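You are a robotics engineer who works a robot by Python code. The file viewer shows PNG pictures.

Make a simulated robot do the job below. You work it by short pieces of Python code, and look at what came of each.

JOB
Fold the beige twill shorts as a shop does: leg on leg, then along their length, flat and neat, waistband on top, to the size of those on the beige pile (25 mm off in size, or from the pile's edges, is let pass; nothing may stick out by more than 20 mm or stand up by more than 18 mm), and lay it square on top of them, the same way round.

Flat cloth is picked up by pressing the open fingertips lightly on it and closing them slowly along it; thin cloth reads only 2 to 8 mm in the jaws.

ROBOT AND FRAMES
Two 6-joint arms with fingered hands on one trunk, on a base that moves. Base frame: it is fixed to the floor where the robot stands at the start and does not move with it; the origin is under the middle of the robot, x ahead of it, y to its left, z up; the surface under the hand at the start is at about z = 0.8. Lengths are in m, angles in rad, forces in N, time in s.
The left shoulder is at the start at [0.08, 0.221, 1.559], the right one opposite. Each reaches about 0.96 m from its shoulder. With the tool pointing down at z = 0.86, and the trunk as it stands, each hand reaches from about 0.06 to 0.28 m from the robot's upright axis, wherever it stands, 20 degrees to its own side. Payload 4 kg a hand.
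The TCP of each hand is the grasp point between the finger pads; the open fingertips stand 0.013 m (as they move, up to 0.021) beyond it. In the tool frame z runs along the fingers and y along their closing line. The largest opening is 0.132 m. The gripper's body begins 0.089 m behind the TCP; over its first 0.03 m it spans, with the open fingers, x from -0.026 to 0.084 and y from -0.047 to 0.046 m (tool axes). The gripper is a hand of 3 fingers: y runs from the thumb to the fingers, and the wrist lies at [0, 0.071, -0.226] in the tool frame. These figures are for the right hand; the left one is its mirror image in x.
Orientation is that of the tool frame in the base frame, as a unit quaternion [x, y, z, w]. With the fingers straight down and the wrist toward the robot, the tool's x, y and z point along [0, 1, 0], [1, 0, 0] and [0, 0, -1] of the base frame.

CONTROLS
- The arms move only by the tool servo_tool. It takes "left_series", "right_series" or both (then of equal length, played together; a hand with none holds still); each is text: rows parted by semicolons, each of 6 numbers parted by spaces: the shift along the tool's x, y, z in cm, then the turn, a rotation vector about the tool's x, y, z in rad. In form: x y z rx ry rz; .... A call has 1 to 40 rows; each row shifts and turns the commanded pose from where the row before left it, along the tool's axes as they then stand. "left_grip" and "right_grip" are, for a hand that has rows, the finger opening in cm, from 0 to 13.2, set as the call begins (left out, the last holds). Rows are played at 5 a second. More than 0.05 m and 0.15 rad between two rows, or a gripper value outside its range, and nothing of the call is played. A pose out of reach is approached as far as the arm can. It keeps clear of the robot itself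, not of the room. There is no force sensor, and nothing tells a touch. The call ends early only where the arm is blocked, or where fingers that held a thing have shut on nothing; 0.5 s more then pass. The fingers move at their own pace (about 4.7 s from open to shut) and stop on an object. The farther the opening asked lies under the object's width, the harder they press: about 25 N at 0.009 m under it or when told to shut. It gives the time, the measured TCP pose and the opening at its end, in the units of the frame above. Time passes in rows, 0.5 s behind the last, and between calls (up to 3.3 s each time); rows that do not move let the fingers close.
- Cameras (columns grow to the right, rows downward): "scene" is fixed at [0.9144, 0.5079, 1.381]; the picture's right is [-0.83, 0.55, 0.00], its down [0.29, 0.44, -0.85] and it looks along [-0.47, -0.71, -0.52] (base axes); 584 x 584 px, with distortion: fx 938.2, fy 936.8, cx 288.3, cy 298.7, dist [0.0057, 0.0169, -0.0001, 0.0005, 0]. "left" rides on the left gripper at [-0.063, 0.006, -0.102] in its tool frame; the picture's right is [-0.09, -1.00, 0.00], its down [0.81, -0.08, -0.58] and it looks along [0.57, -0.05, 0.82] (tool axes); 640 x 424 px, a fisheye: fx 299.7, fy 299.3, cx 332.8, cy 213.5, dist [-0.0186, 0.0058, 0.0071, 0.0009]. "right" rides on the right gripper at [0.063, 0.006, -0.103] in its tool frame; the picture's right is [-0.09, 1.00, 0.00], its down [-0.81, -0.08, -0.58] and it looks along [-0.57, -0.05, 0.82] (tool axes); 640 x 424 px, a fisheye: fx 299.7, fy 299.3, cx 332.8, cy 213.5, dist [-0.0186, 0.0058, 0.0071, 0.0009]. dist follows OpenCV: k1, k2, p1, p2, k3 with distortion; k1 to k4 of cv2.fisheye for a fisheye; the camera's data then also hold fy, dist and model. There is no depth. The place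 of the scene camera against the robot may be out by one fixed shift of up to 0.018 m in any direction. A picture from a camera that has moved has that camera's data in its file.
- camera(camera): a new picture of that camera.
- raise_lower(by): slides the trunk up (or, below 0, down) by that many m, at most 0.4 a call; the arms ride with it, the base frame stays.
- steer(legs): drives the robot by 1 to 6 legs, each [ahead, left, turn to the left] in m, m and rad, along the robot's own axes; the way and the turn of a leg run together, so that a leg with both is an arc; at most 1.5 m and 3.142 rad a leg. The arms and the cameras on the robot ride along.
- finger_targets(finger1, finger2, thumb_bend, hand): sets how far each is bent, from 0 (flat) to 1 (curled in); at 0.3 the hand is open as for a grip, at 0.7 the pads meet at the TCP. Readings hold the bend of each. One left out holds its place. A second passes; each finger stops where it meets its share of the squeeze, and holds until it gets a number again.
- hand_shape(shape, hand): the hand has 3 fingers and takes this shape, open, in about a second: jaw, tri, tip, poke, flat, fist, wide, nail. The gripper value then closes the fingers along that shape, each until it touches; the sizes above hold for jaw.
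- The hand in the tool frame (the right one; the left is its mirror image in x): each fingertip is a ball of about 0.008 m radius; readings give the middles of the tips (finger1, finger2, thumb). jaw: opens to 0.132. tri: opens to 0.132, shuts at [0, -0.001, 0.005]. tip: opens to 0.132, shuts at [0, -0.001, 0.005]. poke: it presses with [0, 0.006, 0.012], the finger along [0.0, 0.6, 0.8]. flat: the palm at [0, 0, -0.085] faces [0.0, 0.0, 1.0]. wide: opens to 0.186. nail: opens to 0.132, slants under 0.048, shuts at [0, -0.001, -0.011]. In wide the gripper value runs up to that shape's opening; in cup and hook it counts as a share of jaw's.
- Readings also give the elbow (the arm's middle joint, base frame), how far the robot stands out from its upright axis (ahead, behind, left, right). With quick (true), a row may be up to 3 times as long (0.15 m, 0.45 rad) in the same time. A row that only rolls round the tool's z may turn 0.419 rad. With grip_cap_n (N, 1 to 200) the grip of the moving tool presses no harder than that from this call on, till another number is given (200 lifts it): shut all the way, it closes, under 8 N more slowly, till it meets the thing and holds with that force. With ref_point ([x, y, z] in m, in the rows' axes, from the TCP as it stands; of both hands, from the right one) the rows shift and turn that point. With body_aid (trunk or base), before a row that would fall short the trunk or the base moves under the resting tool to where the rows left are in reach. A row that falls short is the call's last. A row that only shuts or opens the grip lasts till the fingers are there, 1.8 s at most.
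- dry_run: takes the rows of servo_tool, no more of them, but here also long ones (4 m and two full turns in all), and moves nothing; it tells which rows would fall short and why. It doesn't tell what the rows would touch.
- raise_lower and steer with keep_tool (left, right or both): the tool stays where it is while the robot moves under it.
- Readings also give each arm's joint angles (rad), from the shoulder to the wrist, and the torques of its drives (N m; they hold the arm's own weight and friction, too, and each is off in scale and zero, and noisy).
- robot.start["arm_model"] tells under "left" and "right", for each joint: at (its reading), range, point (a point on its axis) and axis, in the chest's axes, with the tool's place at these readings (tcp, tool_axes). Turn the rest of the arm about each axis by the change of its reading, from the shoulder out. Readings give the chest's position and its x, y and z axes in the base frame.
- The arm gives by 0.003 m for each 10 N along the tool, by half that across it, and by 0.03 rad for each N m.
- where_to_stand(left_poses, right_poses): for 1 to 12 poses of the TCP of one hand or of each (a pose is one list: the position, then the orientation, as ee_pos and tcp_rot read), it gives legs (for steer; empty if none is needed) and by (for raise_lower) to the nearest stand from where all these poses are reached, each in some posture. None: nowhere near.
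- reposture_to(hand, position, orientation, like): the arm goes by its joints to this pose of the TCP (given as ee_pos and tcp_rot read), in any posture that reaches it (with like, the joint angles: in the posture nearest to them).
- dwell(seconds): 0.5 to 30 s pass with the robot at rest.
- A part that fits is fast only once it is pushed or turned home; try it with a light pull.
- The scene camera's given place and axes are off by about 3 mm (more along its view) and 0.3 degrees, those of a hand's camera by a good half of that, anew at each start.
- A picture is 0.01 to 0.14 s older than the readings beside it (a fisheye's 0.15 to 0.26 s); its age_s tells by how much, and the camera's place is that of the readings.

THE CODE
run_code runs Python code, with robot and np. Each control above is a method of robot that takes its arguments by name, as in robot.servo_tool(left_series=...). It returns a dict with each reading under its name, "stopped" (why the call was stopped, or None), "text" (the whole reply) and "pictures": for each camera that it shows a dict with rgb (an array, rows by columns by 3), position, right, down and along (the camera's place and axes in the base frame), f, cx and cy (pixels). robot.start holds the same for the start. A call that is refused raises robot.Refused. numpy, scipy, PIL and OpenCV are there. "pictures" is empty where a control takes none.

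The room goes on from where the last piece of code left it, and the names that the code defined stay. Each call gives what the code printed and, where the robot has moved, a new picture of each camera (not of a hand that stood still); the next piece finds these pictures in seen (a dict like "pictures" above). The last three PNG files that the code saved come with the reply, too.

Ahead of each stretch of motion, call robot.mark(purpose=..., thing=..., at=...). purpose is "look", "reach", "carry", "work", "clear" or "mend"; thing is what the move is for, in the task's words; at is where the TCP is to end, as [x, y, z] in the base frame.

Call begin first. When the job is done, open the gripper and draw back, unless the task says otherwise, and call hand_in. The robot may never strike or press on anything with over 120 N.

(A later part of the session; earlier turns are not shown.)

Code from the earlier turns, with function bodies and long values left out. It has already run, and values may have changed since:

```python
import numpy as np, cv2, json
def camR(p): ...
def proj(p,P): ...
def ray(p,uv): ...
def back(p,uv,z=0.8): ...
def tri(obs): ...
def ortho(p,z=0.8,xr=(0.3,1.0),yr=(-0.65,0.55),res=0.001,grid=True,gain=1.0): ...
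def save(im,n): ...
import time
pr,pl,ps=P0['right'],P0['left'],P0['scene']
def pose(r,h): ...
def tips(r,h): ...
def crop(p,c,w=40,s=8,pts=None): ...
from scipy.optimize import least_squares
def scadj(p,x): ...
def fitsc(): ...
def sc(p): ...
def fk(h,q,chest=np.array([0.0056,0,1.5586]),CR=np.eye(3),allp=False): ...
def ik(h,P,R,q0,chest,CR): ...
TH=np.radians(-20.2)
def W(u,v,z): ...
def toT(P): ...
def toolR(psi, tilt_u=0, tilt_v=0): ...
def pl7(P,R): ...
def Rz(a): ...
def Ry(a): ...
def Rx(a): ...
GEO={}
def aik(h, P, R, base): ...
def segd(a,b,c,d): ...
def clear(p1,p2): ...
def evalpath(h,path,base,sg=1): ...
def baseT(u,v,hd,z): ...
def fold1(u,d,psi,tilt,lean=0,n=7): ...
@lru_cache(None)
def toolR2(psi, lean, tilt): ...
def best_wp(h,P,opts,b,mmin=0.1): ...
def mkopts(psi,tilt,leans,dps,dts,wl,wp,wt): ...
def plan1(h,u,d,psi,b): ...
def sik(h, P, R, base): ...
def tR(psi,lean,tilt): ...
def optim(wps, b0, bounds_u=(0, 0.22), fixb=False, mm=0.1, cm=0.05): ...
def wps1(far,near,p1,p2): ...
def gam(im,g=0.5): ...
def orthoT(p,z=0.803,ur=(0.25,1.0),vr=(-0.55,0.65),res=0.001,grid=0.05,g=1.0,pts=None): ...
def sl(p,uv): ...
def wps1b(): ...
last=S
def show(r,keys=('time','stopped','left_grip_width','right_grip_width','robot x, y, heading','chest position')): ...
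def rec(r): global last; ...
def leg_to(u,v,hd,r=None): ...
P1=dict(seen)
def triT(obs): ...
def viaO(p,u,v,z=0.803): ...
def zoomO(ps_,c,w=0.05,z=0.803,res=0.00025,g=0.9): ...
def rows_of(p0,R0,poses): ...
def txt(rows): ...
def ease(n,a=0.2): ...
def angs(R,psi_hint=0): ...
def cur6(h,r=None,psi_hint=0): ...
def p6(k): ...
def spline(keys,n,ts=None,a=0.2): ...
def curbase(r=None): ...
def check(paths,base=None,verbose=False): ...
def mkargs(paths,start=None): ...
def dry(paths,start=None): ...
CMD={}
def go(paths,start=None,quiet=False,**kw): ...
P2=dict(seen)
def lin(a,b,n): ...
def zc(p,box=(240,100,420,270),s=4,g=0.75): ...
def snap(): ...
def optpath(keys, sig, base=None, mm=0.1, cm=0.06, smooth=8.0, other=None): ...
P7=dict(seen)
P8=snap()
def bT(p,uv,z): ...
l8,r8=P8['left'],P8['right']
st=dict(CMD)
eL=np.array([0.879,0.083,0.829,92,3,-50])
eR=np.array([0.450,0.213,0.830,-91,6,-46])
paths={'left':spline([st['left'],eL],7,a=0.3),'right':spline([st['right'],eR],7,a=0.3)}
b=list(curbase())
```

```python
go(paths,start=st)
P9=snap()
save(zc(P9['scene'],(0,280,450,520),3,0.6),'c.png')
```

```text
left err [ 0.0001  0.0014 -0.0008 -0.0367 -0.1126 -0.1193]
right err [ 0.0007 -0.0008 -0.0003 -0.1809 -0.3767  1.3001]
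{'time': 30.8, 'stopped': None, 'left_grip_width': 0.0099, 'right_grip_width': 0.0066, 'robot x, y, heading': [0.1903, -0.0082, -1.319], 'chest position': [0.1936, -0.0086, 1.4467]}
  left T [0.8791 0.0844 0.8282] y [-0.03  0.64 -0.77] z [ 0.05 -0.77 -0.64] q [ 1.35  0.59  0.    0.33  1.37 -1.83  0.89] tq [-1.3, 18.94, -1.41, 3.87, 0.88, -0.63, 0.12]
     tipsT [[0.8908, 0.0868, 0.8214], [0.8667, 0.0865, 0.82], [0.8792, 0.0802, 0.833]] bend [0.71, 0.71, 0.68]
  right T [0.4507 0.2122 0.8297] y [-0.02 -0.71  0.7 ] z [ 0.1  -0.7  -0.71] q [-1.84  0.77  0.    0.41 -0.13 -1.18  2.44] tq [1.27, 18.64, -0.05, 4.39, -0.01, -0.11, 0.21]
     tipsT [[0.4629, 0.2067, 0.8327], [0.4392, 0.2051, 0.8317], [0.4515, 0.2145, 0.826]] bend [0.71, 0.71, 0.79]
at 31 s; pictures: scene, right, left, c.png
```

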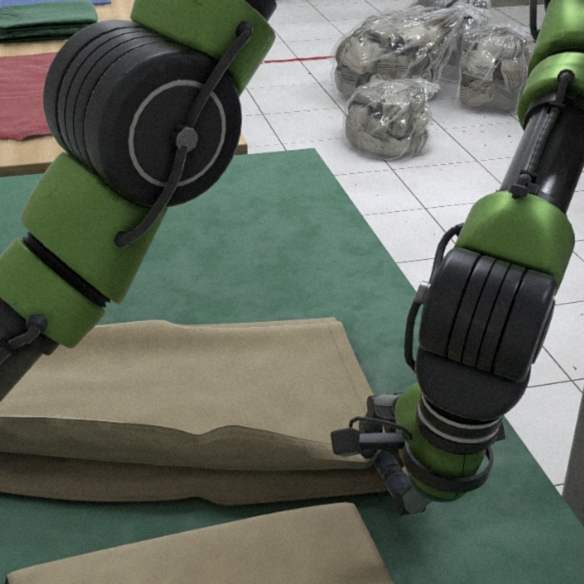

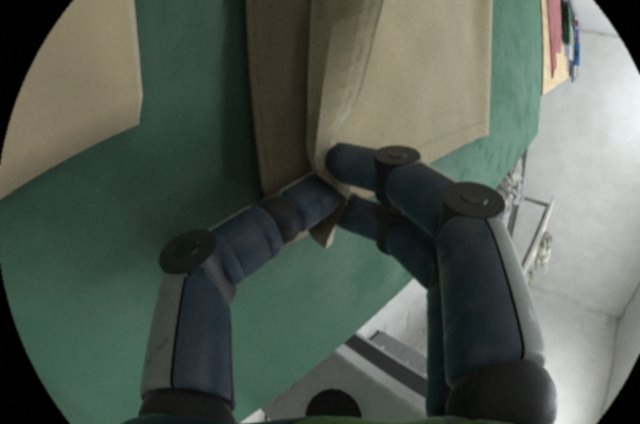

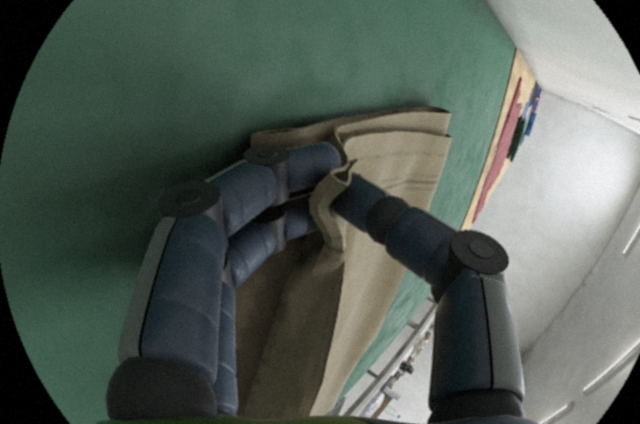

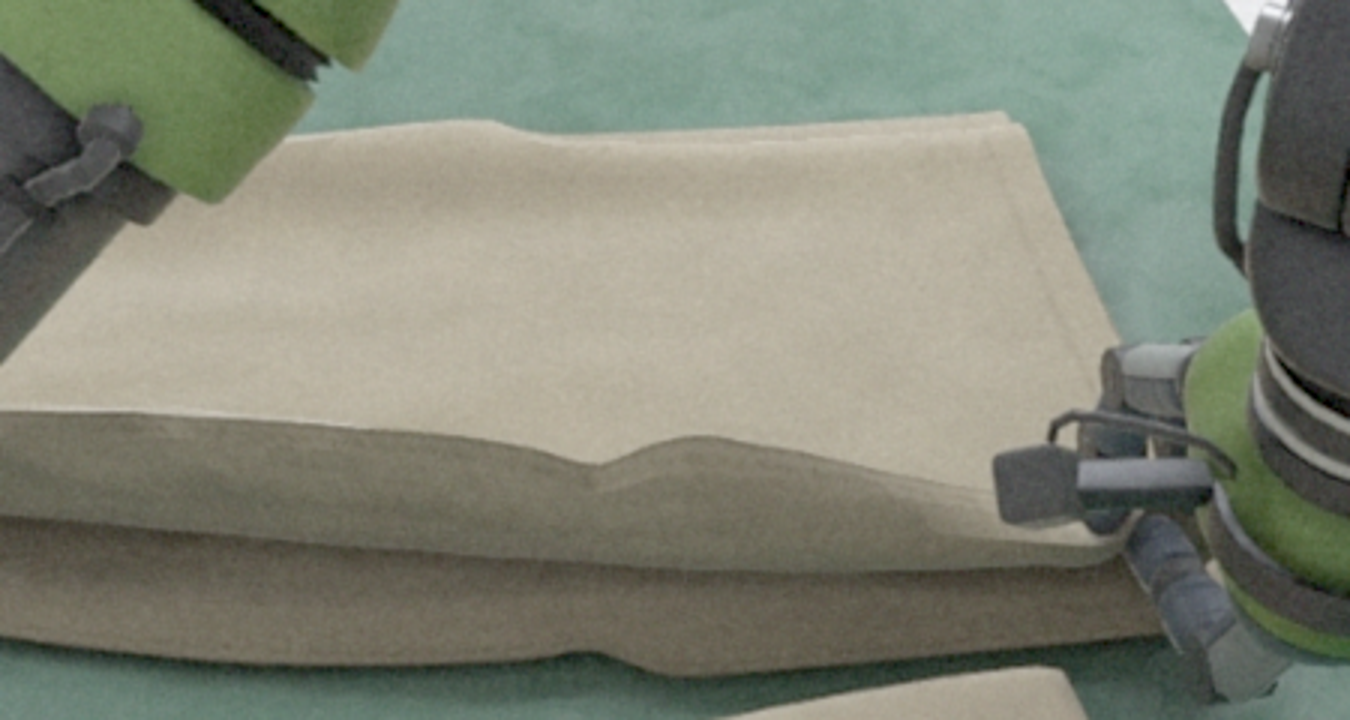

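```python
robot.mark(purpose='clear',thing='beige twill shorts',at=W(0.88,0.14,0.9).round(3).tolist())
L0,R0_=cur6('left',psi_hint=90),cur6('right',psi_hint=-90)
KL=[L0,L0+[0,-0.002,0.004,0,0,2],L0+[0,0.0,0.008,0,0,3],[0.879,0.115,0.848,92,3,-40],[0.879,0.14,0.90,92,5,-22]]
KR=[R0_,R0_+[0,-0.005,0.003,0,0,2],R0_+[0,-0.004,0.007,0,0,4],[0.450,0.238,0.850,-91,6,-32],[0.450,0.255,0.90,-91,10,-14]]
ts=[0,.15,.3,.65,1]
paths={'left':spline(KL,14,ts=ts,a=0),'right':spline(KR,14,ts=ts,a=0)}
check(paths);d=robot.dry_run(**mkargs(paths))['text'];print(d)
if d.startswith('every row'):
    go(paths,left_grip=3.0,right_grip=3.0)
    P10=snap();save(orthoT(sc(P10['scene']),z=0.815,vr=(-0.3,0.4),ur=(0.3,0.85),res=0.0007),'b.png')
```

```text
margins {'left': (-0.068, 0, 7), 'right': (-0.035, 0, 7)} clear 0.02 max dq {'left': np.float64(0.12), 'right': np.float64(0.11)}
every row is in reach
left fingertips at the last pose, as now bent (base frame): [[0.886, -0.172, 0.896], [0.863, -0.164, 0.894], [0.871, -0.178, 0.903]]
right fingertips at the last pose, as now bent (base frame): [[0.518, 0.073, 0.901], [0.495, 0.08, 0.897], [0.511, 0.088, 0.899]]
left err [-0.0005 -0.001   0.0006  0.1118  0.0468  0.2786]
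right err [-0.001  -0.0012  0.0005  0.1687 -0.0805 -0.1047]
{'time': 35.1, 'stopped': None, 'left_grip_width': 0.0304, 'right_grip_width': 0.0307, 'robot x, y, heading': [0.1903, -0.0082, -1.319], 'chest position': [0.1929, -0.0087, 1.4467]}
  left T [0.8785 0.139  0.9006] y [-0.04  0.93 -0.37] z [ 0.09 -0.37 -0.93] q [ 1.33  0.26  0.    1.4   1.09 -1.84  1.44] tq [-1.79, 15.43, -1.72, 4.8, 0.76, -0.15, 0.16]
     tipsT [[0.8897, 0.1592, 0.8878], [0.8665, 0.1572, 0.8861], [0.8803, 0.1163, 0.9058]] bend [0.61, 0.61, 0.61]
  right T [0.449  0.2538 0.9005] y [-0.01 -0.97  0.24] z [ 0.17 -0.24 -0.96] q [-1.77  0.38  0.    1.36  0.21 -1.31  2.29] tq [1.77, 14.03, -0.43, 5.66, 0.05, 0.55, 0.05]
     tipsT [[0.4615, 0.2307, 0.9034], [0.4378, 0.2291, 0.8991], [0.4504, 0.2756, 0.8913]] bend [0.61, 0.61, 0.61]
at 35 s; pictures: scene, right, left, b.png
```

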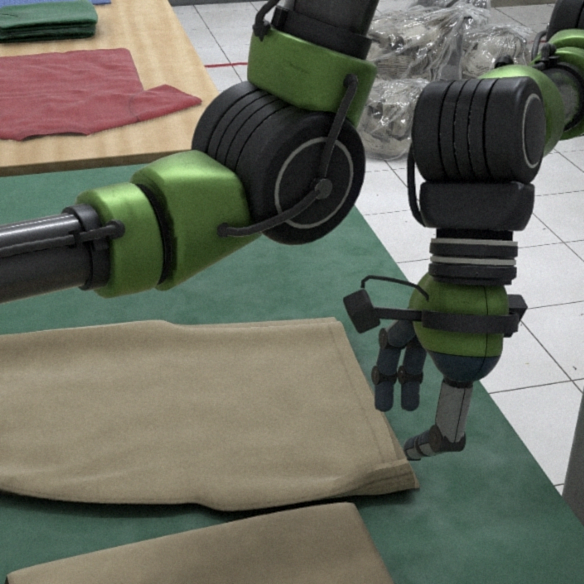

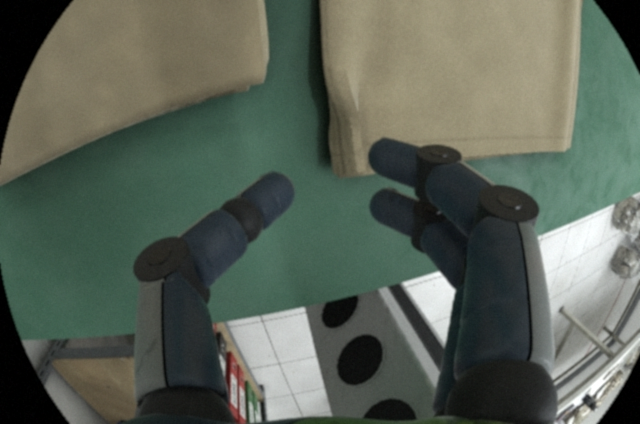

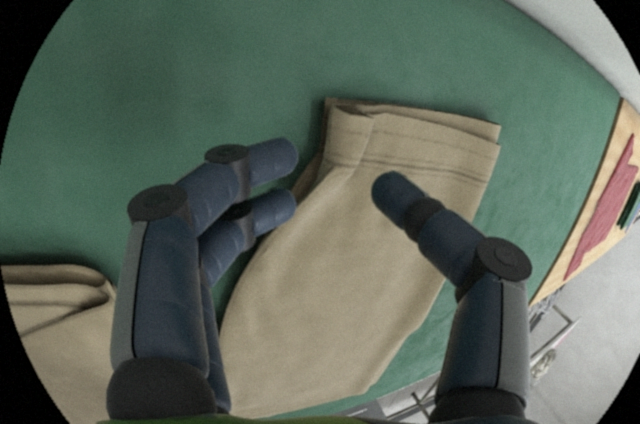

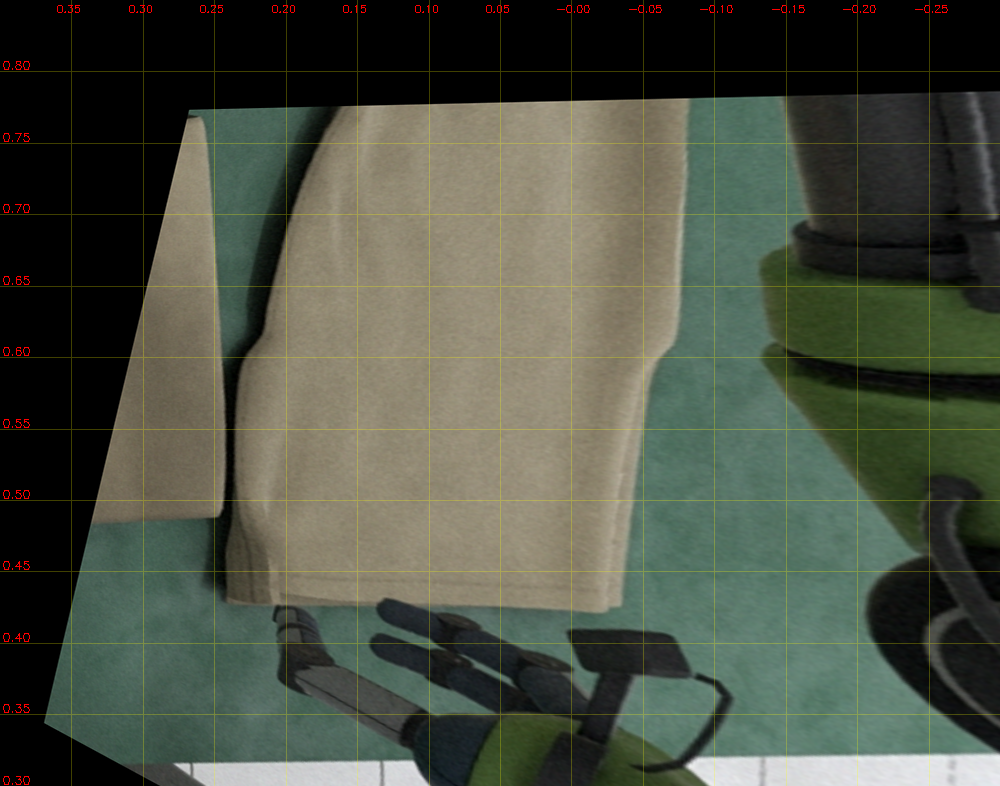

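```python
save(np.hstack([zc(P10['left'],(280,80,520,260),3,0.7),zc(P10['right'],(280,20,460,200),3,0.7)]),'a.png')
save(np.hstack([orthoT(P10['left'],z=0.815,vr=(-0.15,0.45),ur=(0.38,0.98),res=0.0008,g=0.8),orthoT(P10['right'],z=0.815,vr=(-0.15,0.45),ur=(0.38,0.98),res=0.0008,g=0.8)]),'b.png')
save(np.hstack([zc(P10['left'],(0,240,180,420),4,0.6),zc(P10['scene'],(330,420,450,540),6,0.6)]),'c.png')
```

```text
at 35 s; pictures: a.png, b.png, c.png
```

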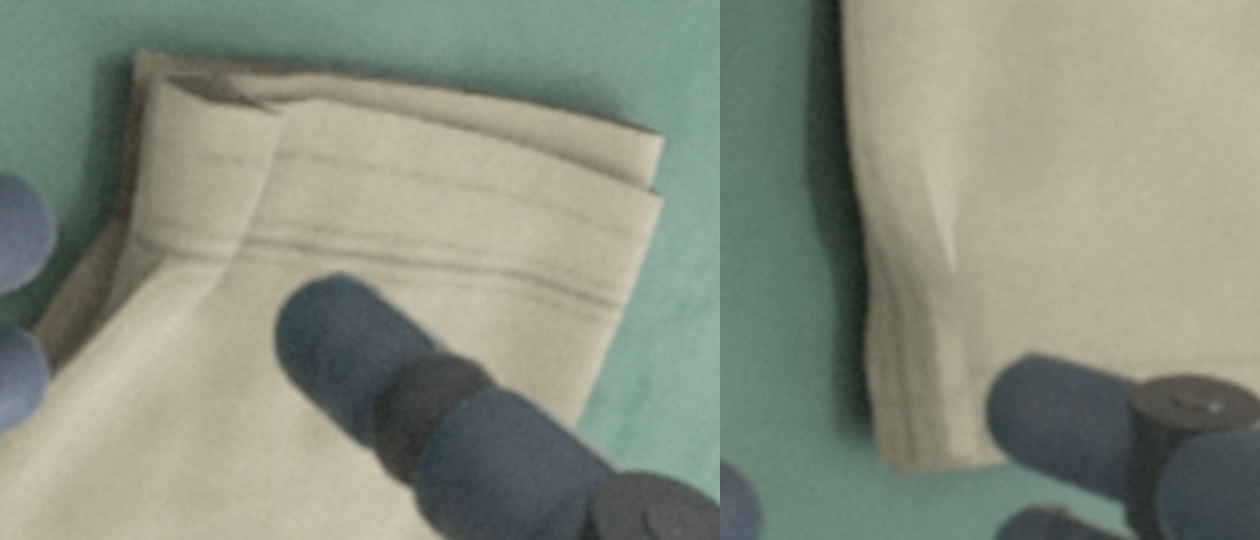

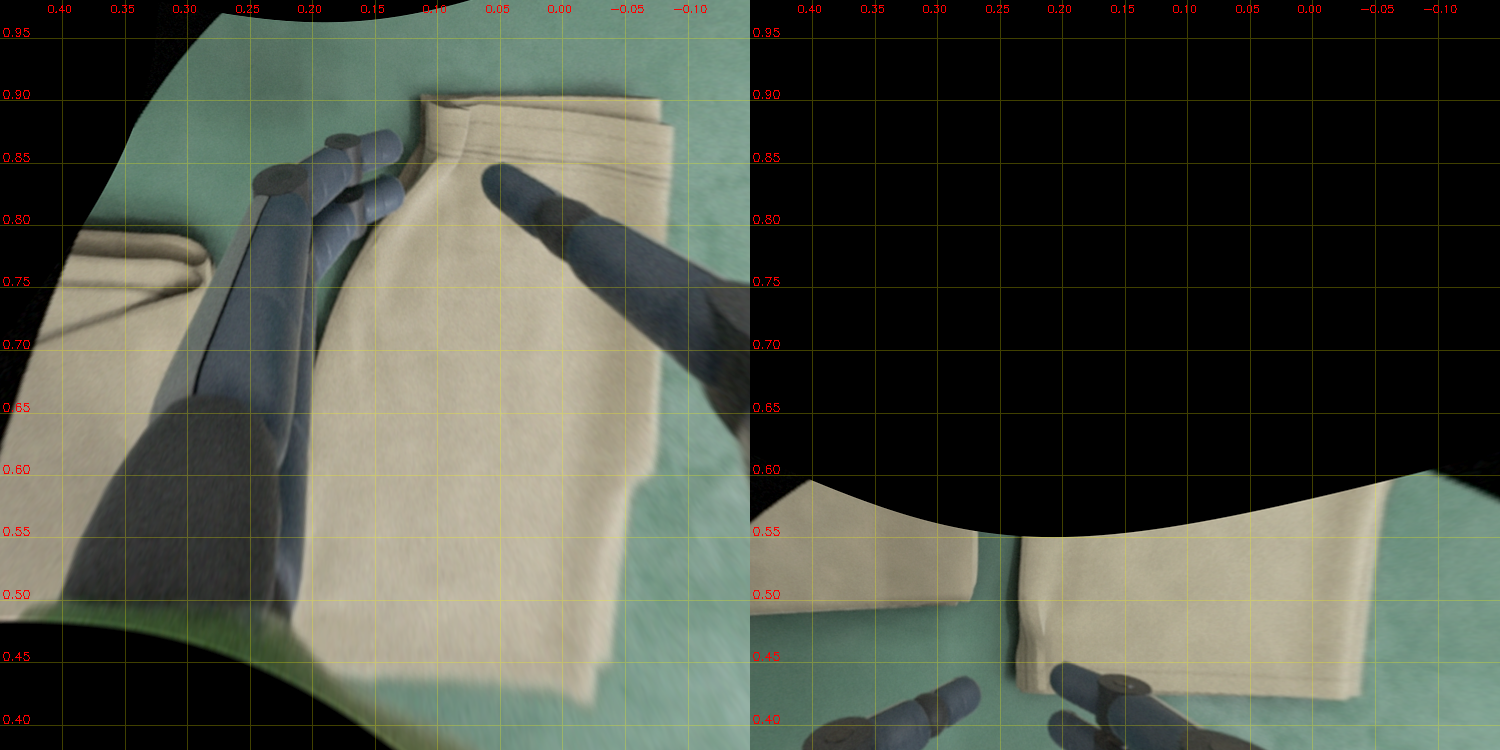

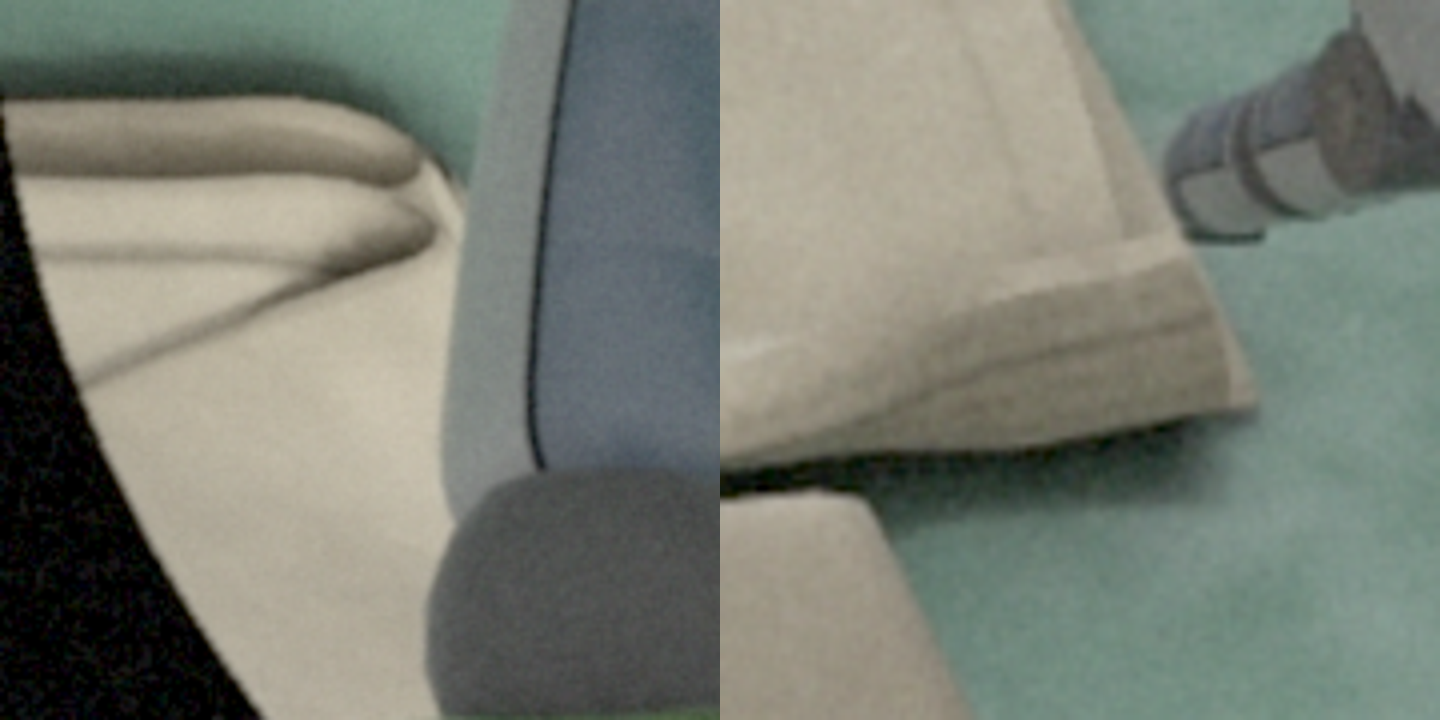

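```python
def oP(p,z): return orthoT(p,z=z,vr=(0.22,0.6),ur=(0.45,0.85),res=0.0008,grid=0.02,g=0.7)[:499,:474]
for z,n in((0.842,'a.png'),):
    save(np.vstack([np.hstack([oP(pl,z),oP(P7['right'],z),oP(P10['left'],z)]),np.hstack([oP(P10['right'],z),oP(sc(P10['scene']),z),oP(P7['left'],z)])]),n)
save(np.hstack([zc(pl,(20,0,160,190),5,0.6)]),'b.png')
save(np.hstack([zc(P7['right'],(0,20,140,210),5,0.6)]),'c.png')
for p in (pl,P7['right'],P10['left'],P10['right'],sc(ps)): print(toT(p['position']).round(3))
```

```text
[0.513 0.358 1.045]
[ 0.478 -0.037  1.184]
[0.931 0.187 0.997]
[0.493 0.276 1.011]
[0.676 0.797 1.37 ]
at 35 s; pictures: a.png, b.png, c.png
```

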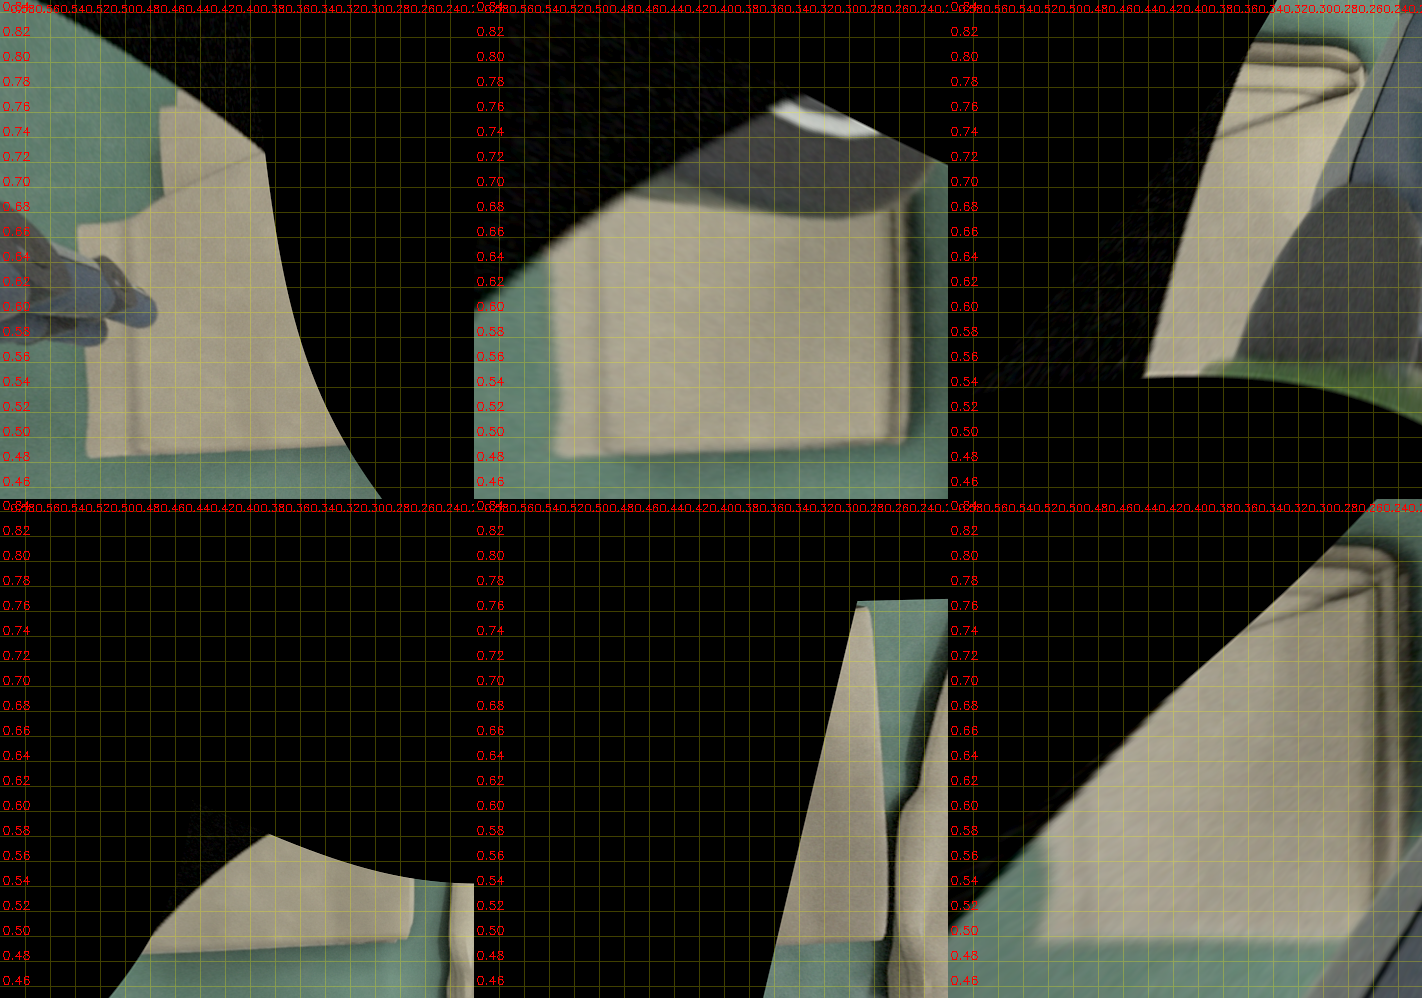

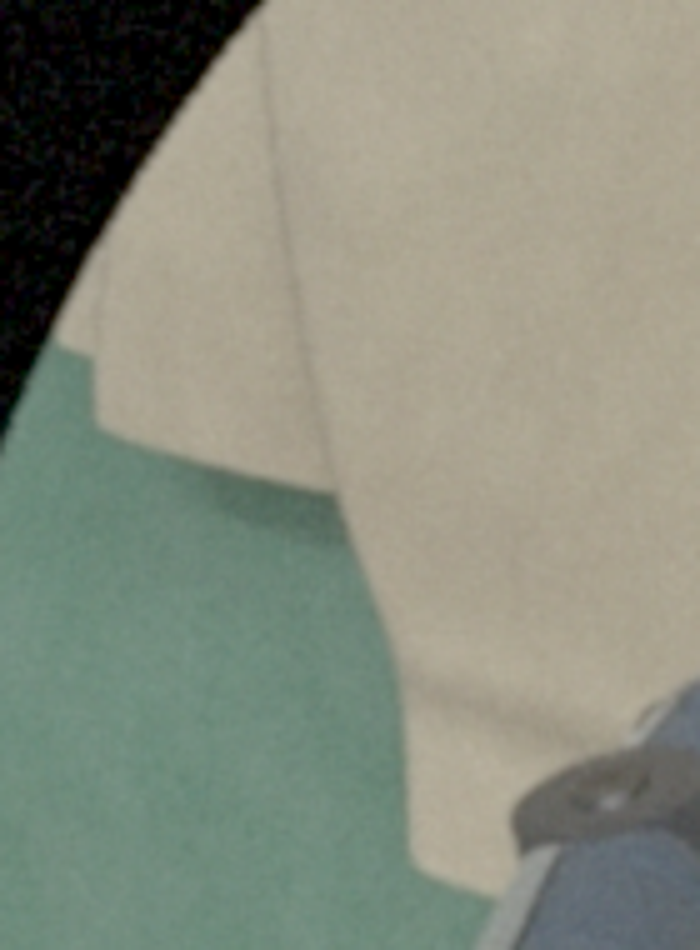

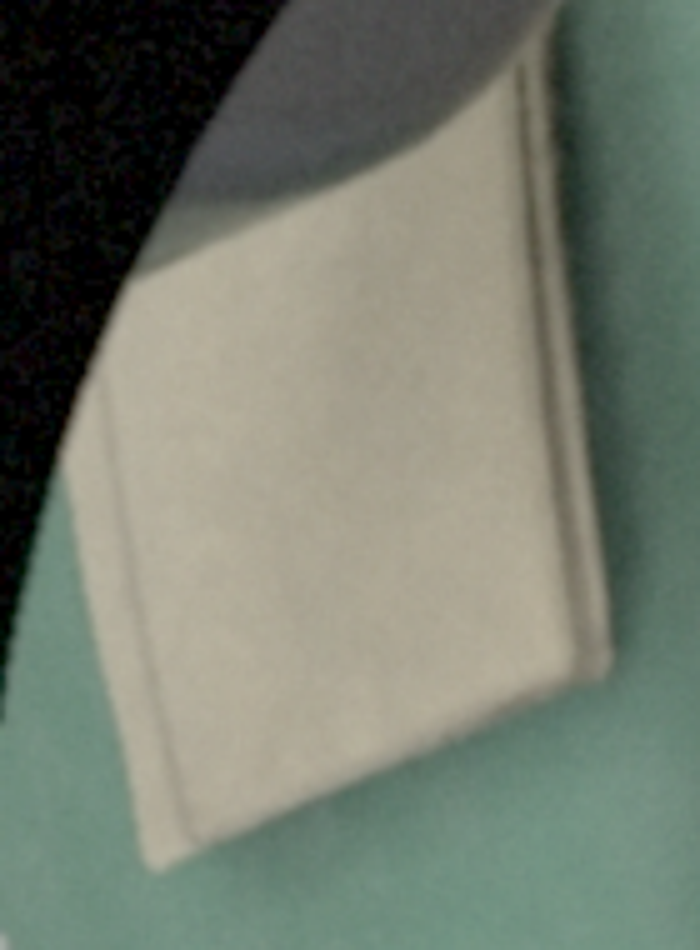

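```python
def optim2(wps,B0,sgn,umax=0.2,mm=0.1,cm=0.04,link=None,nfev=30):
    # wps: list of (standindex, dict h->(k6,sig3)); B0 list of stands; link: function of stands -> residuals
    nb=len(B0);sc_=np.array([.1,.1,20,.1])
    def ev(x):
        B=x[:4*nb].reshape(nb,4)*sc_;r=[];k=4*nb;info=[]
        for bi,w in wps:
            b=baseT(*B[bi]);pts={};inf={}
            for h,(k6,sg) in w.items():
                dx=x[k:k+3];k+=3;kk=np.array(k6,float);kk[3:]+=dx*np.array(sg)
                q,mg,pt=sik(h,*p6(kk),b);pts[h]=pt
                q7=q[6]*GEO[h]['s']*sgn[h]
                if q7<-1.0: q7+=2*np.pi
                mg[6]=3.0-q7
                r+=list(dx)+list(30*np.minimum(mg-mm,0));inf[h]=(kk[3:].round(0).tolist(),round(float(mg.min()),2),int(mg.argmin()),q.round(1).tolist())
            cl=clear(pts['left'],pts['right']) if len(pts)==2 else 1
            r.append(100*min(cl-cm,0));inf['cl']=round(float(cl),3);info.append(inf)
        for bb in B:
            a=np.radians(bb[2]);corner=bb[0]-0.06*np.cos(a)+0.13*abs(np.sin(a))
            r+=[100*max(corner-0.26,0),100*max(bb[0]-umax,0),100*max(bb[3]-1.57,0),100*min(bb[3]-1.24,0)]
        if link: r+=list(link(B))
        return np.array(r),B,info
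    n=sum(len(w) for _,w in wps)
    s=least_squares(lambda x:ev(x)[0],np.r_[(np.array(B0)/sc_).ravel(),np.zeros(3*n)],max_nfev=nfev);r,B,info=ev(s.x)
    return round(float(r@r),2),B.round(3),info
def w2(u,z,lean,sg,vl=0.078,vr=-0.048): return {'left':([u,vl,z,180,lean,0],sg),'right':([u,vr,z,180,lean,0],sg)}
wps=[(0,w2(0.885,0.82,-4,(10,4,3))),(0,w2(0.73,0.99,0,(10,20,10))),(1,w2(0.53,0.99,20,(10,20,10))),(1,w2(0.385,0.83,45,(10,12,8)))]
link=lambda B:[100*(B[0][0]-B[1][0]-0.2),100*(B[0][1]-B[1][1]),(B[0][2]-B[1][2]),100*(B[0][3]-B[1][3])]
t0=time.time()
for sl_,sr_,b0 in((1,-1,(0.15,0.02,0,1.35)),(1,1,(0.18,-0.3,20,1.35)),(1,1,(0.18,-0.3,50,1.35)),(-1,-1,(0.18,0.3,-20,1.35)),(-1,-1,(0.18,0.3,-50,1.35))):
    b1=np.array(b0)-[0.2,0,0,0]
    c,B,info=optim2(wps,[b0,b1],{'left':sl_,'right':sr_},link=link,cm=0.02);print(sl_,sr_,c,B.tolist(),round(time.time()-t0))
    for i in info: print('    ',i)
```

```text
1 -1 66.6 [[0.092, 0.015, -0.008, 1.258], [-0.113, 0.015, -0.008, 1.259]] 2
     {'left': ([158.0, -1.0, -1.0], 0.09, 6, [-0.2, 0.9, 0.0, 0.7, 0.2, -1.0, 2.9]), 'right': ([202.0, -1.0, 1.0], 0.09, 6, [-0.2, 0.9, 0.0, 0.7, 0.2, -1.0, 2.9]), 'cl': 0.019}
     {'left': ([154.0, 21.0, 1.0], 0.08, 6, [-0.3, 0.4, 0.0, 2.0, 0.0, -1.4, 2.9]), 'right': ([206.0, 21.0, -1.0], 0.08, 6, [-0.3, 0.4, 0.0, 2.0, 0.0, -1.4, 2.9]), 'cl': 0.013}
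     {'left': ([155.0, 32.0, 1.0], 0.09, 6, [-0.3, 0.3, 0.0, 2.1, -0.0, -1.2, 2.9]), 'right': ([205.0, 32.0, -1.0], 0.09, 6, [-0.3, 0.3, 0.0, 2.1, -0.0, -1.2, 2.9]), 'cl': 0.014}
     {'left': ([147.0, 36.0, -2.0], 0.09, 6, [-0.4, -0.3, 0.0, 2.2, -0.1, -0.7, 2.9]), 'right': ([213.0, 36.0, 2.0], 0.09, 6, [-0.4, -0.3, 0.0, 2.2, -0.1, -0.7, 2.9]), 'cl': 0.022}
1 1 0.73 [[0.184, -0.314, 20.204, 1.255], [-0.016, -0.313, 20.216, 1.255]] 3
     {'left': ([180.0, -4.0, -0.0], 0.1, 7, [-0.1, 0.9, 0.0, 0.7, 0.2, -1.0, 2.9]), 'right': ([180.0, -4.0, 0.0], 0.11, 7, [-0.4, 0.9, 0.0, 0.7, -0.4, -1.2, -2.3]), 'cl': 0.018}
     {'left': ([177.0, 1.0, -0.0], 0.1, 6, [-0.0, 0.6, 0.0, 1.8, 0.2, -1.8, 2.9]), 'right': ([180.0, -0.0, 2.0], 0.18, 5, [-0.6, 0.7, 0.0, 1.6, -0.5, -1.8, -2.5]), 'cl': 0.019}
     {'left': ([179.0, 21.0, -1.0], 0.1, 6, [0.0, 0.4, 0.0, 2.0, 0.3, -1.4, 2.9]), 'right': ([180.0, 20.0, 1.0], 0.4, 5, [-0.7, 0.6, 0.0, 1.8, -0.8, -1.6, -2.5]), 'cl': 0.019}
     {'left': ([179.0, 49.0, -1.0], 0.11, 9, [0.4, -0.4, 0.0, 2.1, 1.3, -0.8, 1.9]), 'right': ([182.0, 39.0, 2.0], 0.12, 9, [-1.1, 0.2, 0.0, 1.7, -1.4, -1.5, -1.9]), 'cl': 0.018}
1 1 0.73 [[0.197, -0.316, 23.11, 1.254], [-0.004, -0.316, 23.12, 1.254]] 4
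     {'left': ([180.0, -4.0, -0.0], 0.1, 7, [-0.2, 0.9, 0.0, 0.7, 0.2, -1.0, 2.9]), 'right': ([180.0, -4.0, 0.0], 0.26, 7, [-0.3, 0.8, 0.0, 0.9, -0.4, -1.3, -2.4]), 'cl': 0.018}
     {'left': ([178.0, 0.0, -0.0], 0.1, 6, [-0.1, 0.6, 0.0, 1.8, 0.2, -1.8, 2.9]), 'right': ([180.0, -0.0, 2.0], 0.14, 5, [-0.6, 0.7, 0.0, 1.7, -0.6, -1.9, -2.5]), 'cl': 0.019}
     {'left': ([179.0, 21.0, -1.0], 0.1, 6, [-0.0, 0.4, 0.0, 2.0, 0.4, -1.5, 2.9]), 'right': ([180.0, 20.0, 1.0], 0.36, 5, [-0.7, 0.6, 0.0, 1.8, -0.9, -1.6, -2.5]), 'cl': 0.019}
     {'left': ([179.0, 49.0, -1.0], 0.1, 9, [0.3, -0.4, 0.0, 2.1, 1.3, -0.8, 1.9]), 'right': ([182.0, 39.0, 2.0], 0.1, 9, [-1.1, 0.2, 0.0, 1.7, -1.4, -1.5, -1.9]), 'cl': 0.018}
-1 -1 0.76 [[0.183, 0.336, -19.865, 1.262], [-0.017, 0.336, -19.878, 1.262]] 6
     {'left': ([180.0, -4.0, -0.0], 0.11, 7, [-0.4, 0.9, 0.0, 0.8, -0.4, -1.2, -2.3]), 'right': ([180.0, -4.0, 0.0], 0.1, 7, [-0.1, 0.9, 0.0, 0.7, 0.2, -1.0, 2.9]), 'cl': 0.018}
     {'left': ([180.0, -0.0, -2.0], 0.19, 5, [-0.6, 0.7, 0.0, 1.6, -0.5, -1.8, -2.5]), 'right': ([183.0, 1.0, -0.0], 0.1, 6, [-0.0, 0.6, 0.0, 1.8, 0.2, -1.7, 2.9]), 'cl': 0.019}
     {'left': ([180.0, 20.0, -1.0], 0.41, 5, [-0.7, 0.6, 0.0, 1.8, -0.8, -1.6, -2.5]), 'right': ([181.0, 21.0, 1.0], 0.1, 6, [0.0, 0.4, 0.0, 2.1, 0.3, -1.4, 2.9]), 'cl': 0.019}
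     {'left': ([178.0, 39.0, -2.0], 0.14, 9, [-1.1, 0.2, 0.0, 1.7, -1.3, -1.5, -1.9]), 'right': ([181.0, 49.0, 1.0], 0.15, 9, [0.3, -0.4, 0.0, 2.1, 1.3, -0.7, 1.9]), 'cl': 0.018}
-1 -1 0.75 [[0.194, 0.343, -22.757, 1.254], [-0.006, 0.343, -22.768, 1.254]] 7
     {'left': ([180.0, -4.0, -0.0], 0.25, 7, [-0.3, 0.8, 0.0, 0.9, -0.4, -1.3, -2.4]), 'right': ([180.0, -4.0, 0.0], 0.1, 7, [-0.2, 0.9, 0.0, 0.7, 0.2, -1.0, 2.9]), 'cl': 0.018}
     {'left': ([180.0, -0.0, -2.0], 0.14, 5, [-0.6, 0.7, 0.0, 1.7, -0.6, -1.9, -2.5]), 'right': ([183.0, 0.0, -0.0], 0.1, 6, [-0.1, 0.6, 0.0, 1.8, 0.2, -1.8, 2.9]), 'cl': 0.019}
     {'left': ([180.0, 20.0, -1.0], 0.37, 5, [-0.7, 0.6, 0.0, 1.8, -0.9, -1.6, -2.5]), 'right': ([181.0, 21.0, 1.0], 0.1, 6, [-0.0, 0.4, 0.0, 2.0, 0.3, -1.5, 2.9]), 'cl': 0.019}
     {'left': ([179.0, 39.0, -2.0], 0.1, 9, [-1.1, 0.2, 0.0, 1.7, -1.4, -1.5, -1.9]), 'right': ([181.0, 49.0, 1.0], 0.1, 9, [0.3, -0.4, 0.0, 2.1, 1.3, -0.8, 1.9]), 'cl': 0.018}
at 35 s; pictures: none, as the robot has not moved
```

```python
_sik=sik
def sik(h,P,R,base):
    q,mg,pt=_sik(h,P,R,base);mg[9]-=0.1;return q,mg,pt
def w2(u,z,lean,sg,vl=0.082,vr=-0.05): return {'left':([u,vl,z,180,lean,0],sg),'right':([u,vr,z,180,lean,0],sg)}
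wps=[(0,w2(0.882,0.82,-4,(6,4,3))),(0,w2(0.73,0.99,0,(10,20,10))),(1,w2(0.53,0.99,20,(10,20,10))),(1,w2(0.385,0.83,48,(8,10,8))),
     (1,w2(0.61,0.82,-12,(8,10,3),0.16,-0.03)),(1,w2(0.5,1.12,10,(10,20,10),0.16,-0.03))]
for ride in(0.2,0.25):
  for w in (0,0.05):
    link=lambda B:[100*(B[0][0]-B[1][0]-ride),100*(B[0][1]-B[1][1]),(B[0][2]-B[1][2]),100*(B[0][3]-B[1][3]),w*B[0][2],w*30*(B[0][1]+0.2)]
    c,B,info=optim2(wps,[(0.2,-0.31,20,1.28),(0,-0.31,20,1.28)],{'left':1,'right':1},link=link,cm=0.02,umax=0.27,mm=0.12);print(ride,c,B.tolist())
    for i in info: print('    ',i)
```

```text
0.2 0.51 [[0.255, -0.238, 17.758, 1.447], [0.054, -0.238, 17.777, 1.447]]
     {'left': ([179.0, -4.0, -0.0], 0.12, 6, [-0.2, 0.6, 0.0, 0.8, 0.2, -0.7, 2.9]), 'right': ([180.0, -4.0, 0.0], 0.12, 7, [-0.4, 0.6, 0.0, 0.8, -0.5, -0.9, -2.2]), 'cl': 0.022}
     {'left': ([177.0, 3.0, 0.0], 0.12, 6, [-0.1, 0.1, 0.0, 2.0, 0.2, -1.4, 2.9]), 'right': ([180.0, 0.0, -0.0], 0.42, 5, [-0.7, 0.3, 0.0, 1.8, -0.6, -1.6, -2.3]), 'cl': 0.022}
     {'left': ([180.0, 20.0, -0.0], 0.14, 6, [-0.1, -0.1, 0.0, 2.1, 0.3, -1.0, 2.9]), 'right': ([180.0, 20.0, 0.0], 0.61, 5, [-0.8, 0.1, 0.0, 1.8, -0.9, -1.4, -2.1]), 'cl': 0.022}
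     {'left': ([179.0, 47.0, -2.0], 0.12, 8, [0.4, -0.5, 0.0, 1.7, 1.9, -0.8, 1.0]), 'right': ([182.0, 49.0, 3.0], 0.39, 5, [-1.3, 0.1, 0.0, 1.2, -1.5, -1.6, -1.2]), 'cl': 0.018}
     {'left': ([180.0, -12.0, -0.0], 0.22, 6, [-0.0, 0.5, 0.0, 0.9, 0.2, -1.0, 2.8]), 'right': ([180.0, -12.0, -0.0], 0.24, 7, [-0.5, 0.5, 0.0, 0.9, -0.4, -1.1, -2.2]), 'cl': 0.077}
     {'left': ([180.0, 10.0, -0.0], 0.15, 6, [0.2, 0.2, 0.0, 2.2, 0.3, -1.6, 2.9]), 'right': ([180.0, 10.0, -0.0], 0.22, 5, [-0.8, 0.4, 0.0, 2.0, -0.8, -1.8, -2.4]), 'cl': 0.075}
0.2 1.29 [[0.245, -0.234, 16.362, 1.434], [0.045, -0.233, 16.38, 1.434]]
     {'left': ([178.0, -4.0, -0.0], 0.12, 6, [-0.1, 0.6, 0.0, 0.8, 0.2, -0.8, 2.9]), 'right': ([180.0, -4.0, 0.0], 0.12, 7, [-0.4, 0.6, 0.0, 0.8, -0.5, -0.9, -2.2]), 'cl': 0.023}
     {'left': ([176.0, 3.0, 0.0], 0.12, 6, [-0.1, 0.1, 0.0, 2.0, 0.2, -1.4, 2.9]), 'right': ([180.0, 0.0, -0.0], 0.41, 5, [-0.6, 0.3, 0.0, 1.8, -0.5, -1.6, -2.4]), 'cl': 0.021}
     {'left': ([180.0, 20.0, 0.0], 0.12, 6, [-0.0, -0.1, 0.0, 2.1, 0.3, -1.0, 2.9]), 'right': ([180.0, 20.0, 0.0], 0.61, 5, [-0.8, 0.2, 0.0, 1.8, -0.9, -1.4, -2.2]), 'cl': 0.022}
     {'left': ([179.0, 47.0, -2.0], 0.12, 8, [0.4, -0.6, 0.0, 1.7, 2.0, -0.7, 1.0]), 'right': ([182.0, 48.0, 2.0], 0.43, 5, [-1.3, 0.0, 0.0, 1.3, -1.5, -1.6, -1.3]), 'cl': 0.018}
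     {'left': ([180.0, -12.0, -0.0], 0.2, 6, [0.0, 0.5, 0.0, 1.0, 0.2, -1.0, 2.8]), 'right': ([180.0, -12.0, -0.0], 0.24, 7, [-0.5, 0.5, 0.0, 0.9, -0.4, -1.1, -2.3]), 'cl': 0.077}
     {'left': ([180.0, 10.0, 0.0], 0.12, 6, [0.2, 0.2, 0.0, 2.2, 0.3, -1.7, 2.9]), 'right': ([180.0, 10.0, 0.0], 0.21, 5, [-0.8, 0.4, 0.0, 2.0, -0.8, -1.8, -2.5]), 'cl': 0.076}
0.25 0.36 [[0.265, -0.25, 18.221, 1.424], [0.015, -0.249, 18.223, 1.424]]
     {'left': ([179.0, -4.0, -0.0], 0.12, 6, [-0.1, 0.5, 0.0, 0.9, 0.2, -0.8, 2.9]), 'right': ([180.0, -4.0, 0.0], 0.24, 7, [-0.4, 0.6, 0.0, 0.9, -0.5, -1.0, -2.2]), 'cl': 0.022}
     {'left': ([177.0, 2.0, 0.0], 0.12, 6, [-0.1, 0.1, 0.0, 2.0, 0.2, -1.4, 2.9]), 'right': ([180.0, 0.0, -0.0], 0.36, 5, [-0.7, 0.3, 0.0, 1.8, -0.6, -1.7, -2.3]), 'cl': 0.021}
     {'left': ([180.0, 20.0, -0.0], 0.12, 6, [-0.1, 0.0, 0.0, 2.0, 0.3, -1.0, 2.9]), 'right': ([180.0, 20.0, 0.0], 0.63, 5, [-0.7, 0.2, 0.0, 1.8, -0.9, -1.4, -2.2]), 'cl': 0.022}
     {'left': ([179.0, 48.0, -2.0], 0.24, 8, [0.3, -0.5, 0.0, 1.7, 1.9, -0.7, 1.1]), 'right': ([182.0, 47.0, 2.0], 0.49, 5, [-1.2, 0.0, 0.0, 1.3, -1.5, -1.5, -1.3]), 'cl': 0.018}
     {'left': ([180.0, -11.0, 0.0], 0.12, 7, [-0.0, 0.6, 0.0, 0.8, 0.2, -0.9, 2.8]), 'right': ([180.0, -12.0, 0.0], 0.12, 7, [-0.4, 0.6, 0.0, 0.8, -0.4, -1.1, -2.3]), 'cl': 0.078}
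     {'left': ([180.0, 10.0, -0.0], 0.13, 6, [0.1, 0.4, 0.0, 2.1, 0.3, -1.6, 2.9]), 'right': ([180.0, 10.0, 0.0], 0.23, 5, [-0.7, 0.5, 0.0, 1.9, -0.7, -1.8, -2.5]), 'cl': 0.076}
0.25 1.06 [[0.271, -0.239, 13.473, 1.419], [0.021, -0.239, 13.515, 1.418]]
     {'left': ([178.0, -4.0, -0.0], 0.12, 6, [-0.1, 0.4, 0.0, 1.1, 0.2, -0.9, 2.9]), 'right': ([180.0, -4.0, -0.0], 0.2, 7, [-0.5, 0.6, 0.0, 0.9, -0.5, -1.0, -2.2]), 'cl': 0.022}
     {'left': ([177.0, 3.0, 1.0], 0.12, 6, [0.0, 0.1, 0.0, 2.1, 0.2, -1.5, 2.9]), 'right': ([180.0, 0.0, -0.0], 0.36, 5, [-0.7, 0.3, 0.0, 1.8, -0.6, -1.6, -2.3]), 'cl': 0.021}
     {'left': ([180.0, 20.0, 0.0], 0.12, 6, [0.0, -0.0, 0.0, 2.1, 0.3, -1.0, 2.9]), 'right': ([180.0, 20.0, 0.0], 0.63, 5, [-0.8, 0.2, 0.0, 1.8, -0.9, -1.4, -2.2]), 'cl': 0.022}
     {'left': ([179.0, 48.0, -2.0], 0.16, 8, [0.4, -0.5, 0.0, 1.8, 1.9, -0.7, 1.1]), 'right': ([182.0, 47.0, 3.0], 0.52, 5, [-1.3, 0.0, 0.0, 1.3, -1.5, -1.5, -1.3]), 'cl': 0.018}
     {'left': ([180.0, -12.0, 0.0], 0.21, 6, [0.1, 0.5, 0.0, 1.0, 0.2, -1.0, 2.8]), 'right': ([180.0, -11.0, 0.0], 0.12, 7, [-0.5, 0.7, 0.0, 0.8, -0.4, -1.1, -2.3]), 'cl': 0.076}
     {'left': ([180.0, 10.0, 0.0], 0.12, 6, [0.2, 0.3, 0.0, 2.2, 0.3, -1.7, 2.9]), 'right': ([180.0, 10.0, 0.0], 0.24, 5, [-0.8, 0.5, 0.0, 1.9, -0.7, -1.8, -2.5]), 'cl': 0.076}
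at 35 s; pictures: none, as the robot has not moved
```

```python
def standT(o,r=None):
    if o['legs'] is None: return None
    x,y,th=(r or last)['robot x, y, heading']
    for a,l,t in o['legs']:
        d=Rz(th+t/2)@np.array([a,l,0])*np.sinc(t/2/np.pi);x+=d[0];y+=d[1];th+=t
    p=toT([x,y,0]);return (round(float(p[0]),3),round(float(p[1]),3),round(float(np.degrees(th-TH)),1),o['by'])
for u in(0.9,1.0,1.08):
    for v in(-0.1,-0.3,-0.5,-0.7,-0.9):
        a=standT(robot.where_to_stand(right_poses=[pl7(W(u,v,0.86),tR(-120,0,0))]))
        b=standT(robot.where_to_stand(left_poses=[pl7(W(u,v,0.86),tR(120,0,0))]))
        print(u,v,'R',a,'L',b)
o=robot.where_to_stand(left_poses=[pl7(*p6([0.882,0.082,0.82,180,-4,0]))],right_poses=[pl7(*p6([0.882,-0.05,0.82,180,-4,0]))]);print(standT(o))
```

```text
0.9 -0.1 R (0.286, 0.039, 4.6, -0.1) L (0.181, 0.058, -55.4, -0.1)
0.9 -0.3 R (0.286, 0.039, 4.6, -0.1) L (0.181, 0.058, -55.4, -0.3)
0.9 -0.5 R (0.309, -0.127, 4.6, -0.1) L (0.186, -0.212, -55.4, -0.2)
0.9 -0.7 R (0.333, -0.293, 4.6, -0.1) L (0.209, -0.378, -55.4, -0.2)
0.9 -0.9 R (0.295, -0.502, 4.6, -0.2) L (0.214, -0.649, -55.4, -0.1)
1.0 -0.1 R (0.328, -0.023, 4.6, -0.2) L (0.181, 0.058, -55.4, -0.3)
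1.0 -0.3 R (0.328, -0.023, 4.6, -0.2) L (0.205, -0.108, -55.4, -0.3)
1.0 -0.5 R (0.333, -0.293, 4.6, -0.2) L (0.209, -0.378, -55.4, -0.2)
1.0 -0.7 R (0.314, -0.398, 4.6, -0.3) L (0.19, -0.483, -70.4, -0.3)
1.0 -0.9 R (0.337, -0.564, 4.6, -0.2) L (0.214, -0.649, -55.4, -0.3)
1.08 -0.1 R (0.267, -0.065, 34.6, -0.3) L (0.205, -0.108, -55.4, -0.3)
1.08 -0.3 R (0.267, -0.065, 34.6, -0.3) L (0.205, -0.108, -55.4, -0.3)
1.08 -0.5 R (0.333, -0.293, 4.6, -0.3) L (0.209, -0.378, -55.4, -0.3)
1.08 -0.7 R (0.422, -0.687, 4.6, -0.2) L (0.299, -0.772, -40.4, -0.2)
1.08 -0.9 R (0.422, -0.687, 4.6, -0.2) L (0.28, -0.877, -55.4, -0.2)
(0.286, 0.039, -25.4, -0.3)
at 35 s; pictures: scene
```

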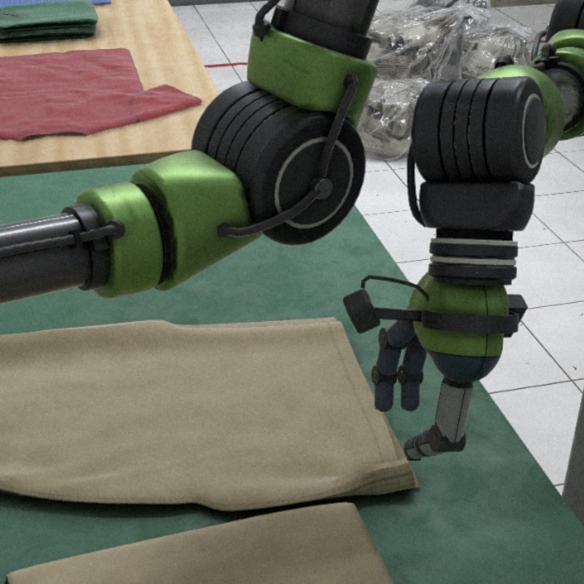

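```python
save(np.hstack([zc(P1['left'],(0,0,140,240),3,0.7),zc(P1['right'],(290,0,530,240),3,0.8)]),'a.png')
save(np.hstack([zc(P2['left'],(500,20,640,260),3,0.7),zc(P7['left'],(440,120,640,360),3,0.8)]),'b.png')
```

```text
at 35 s; pictures: a.png, b.png
```

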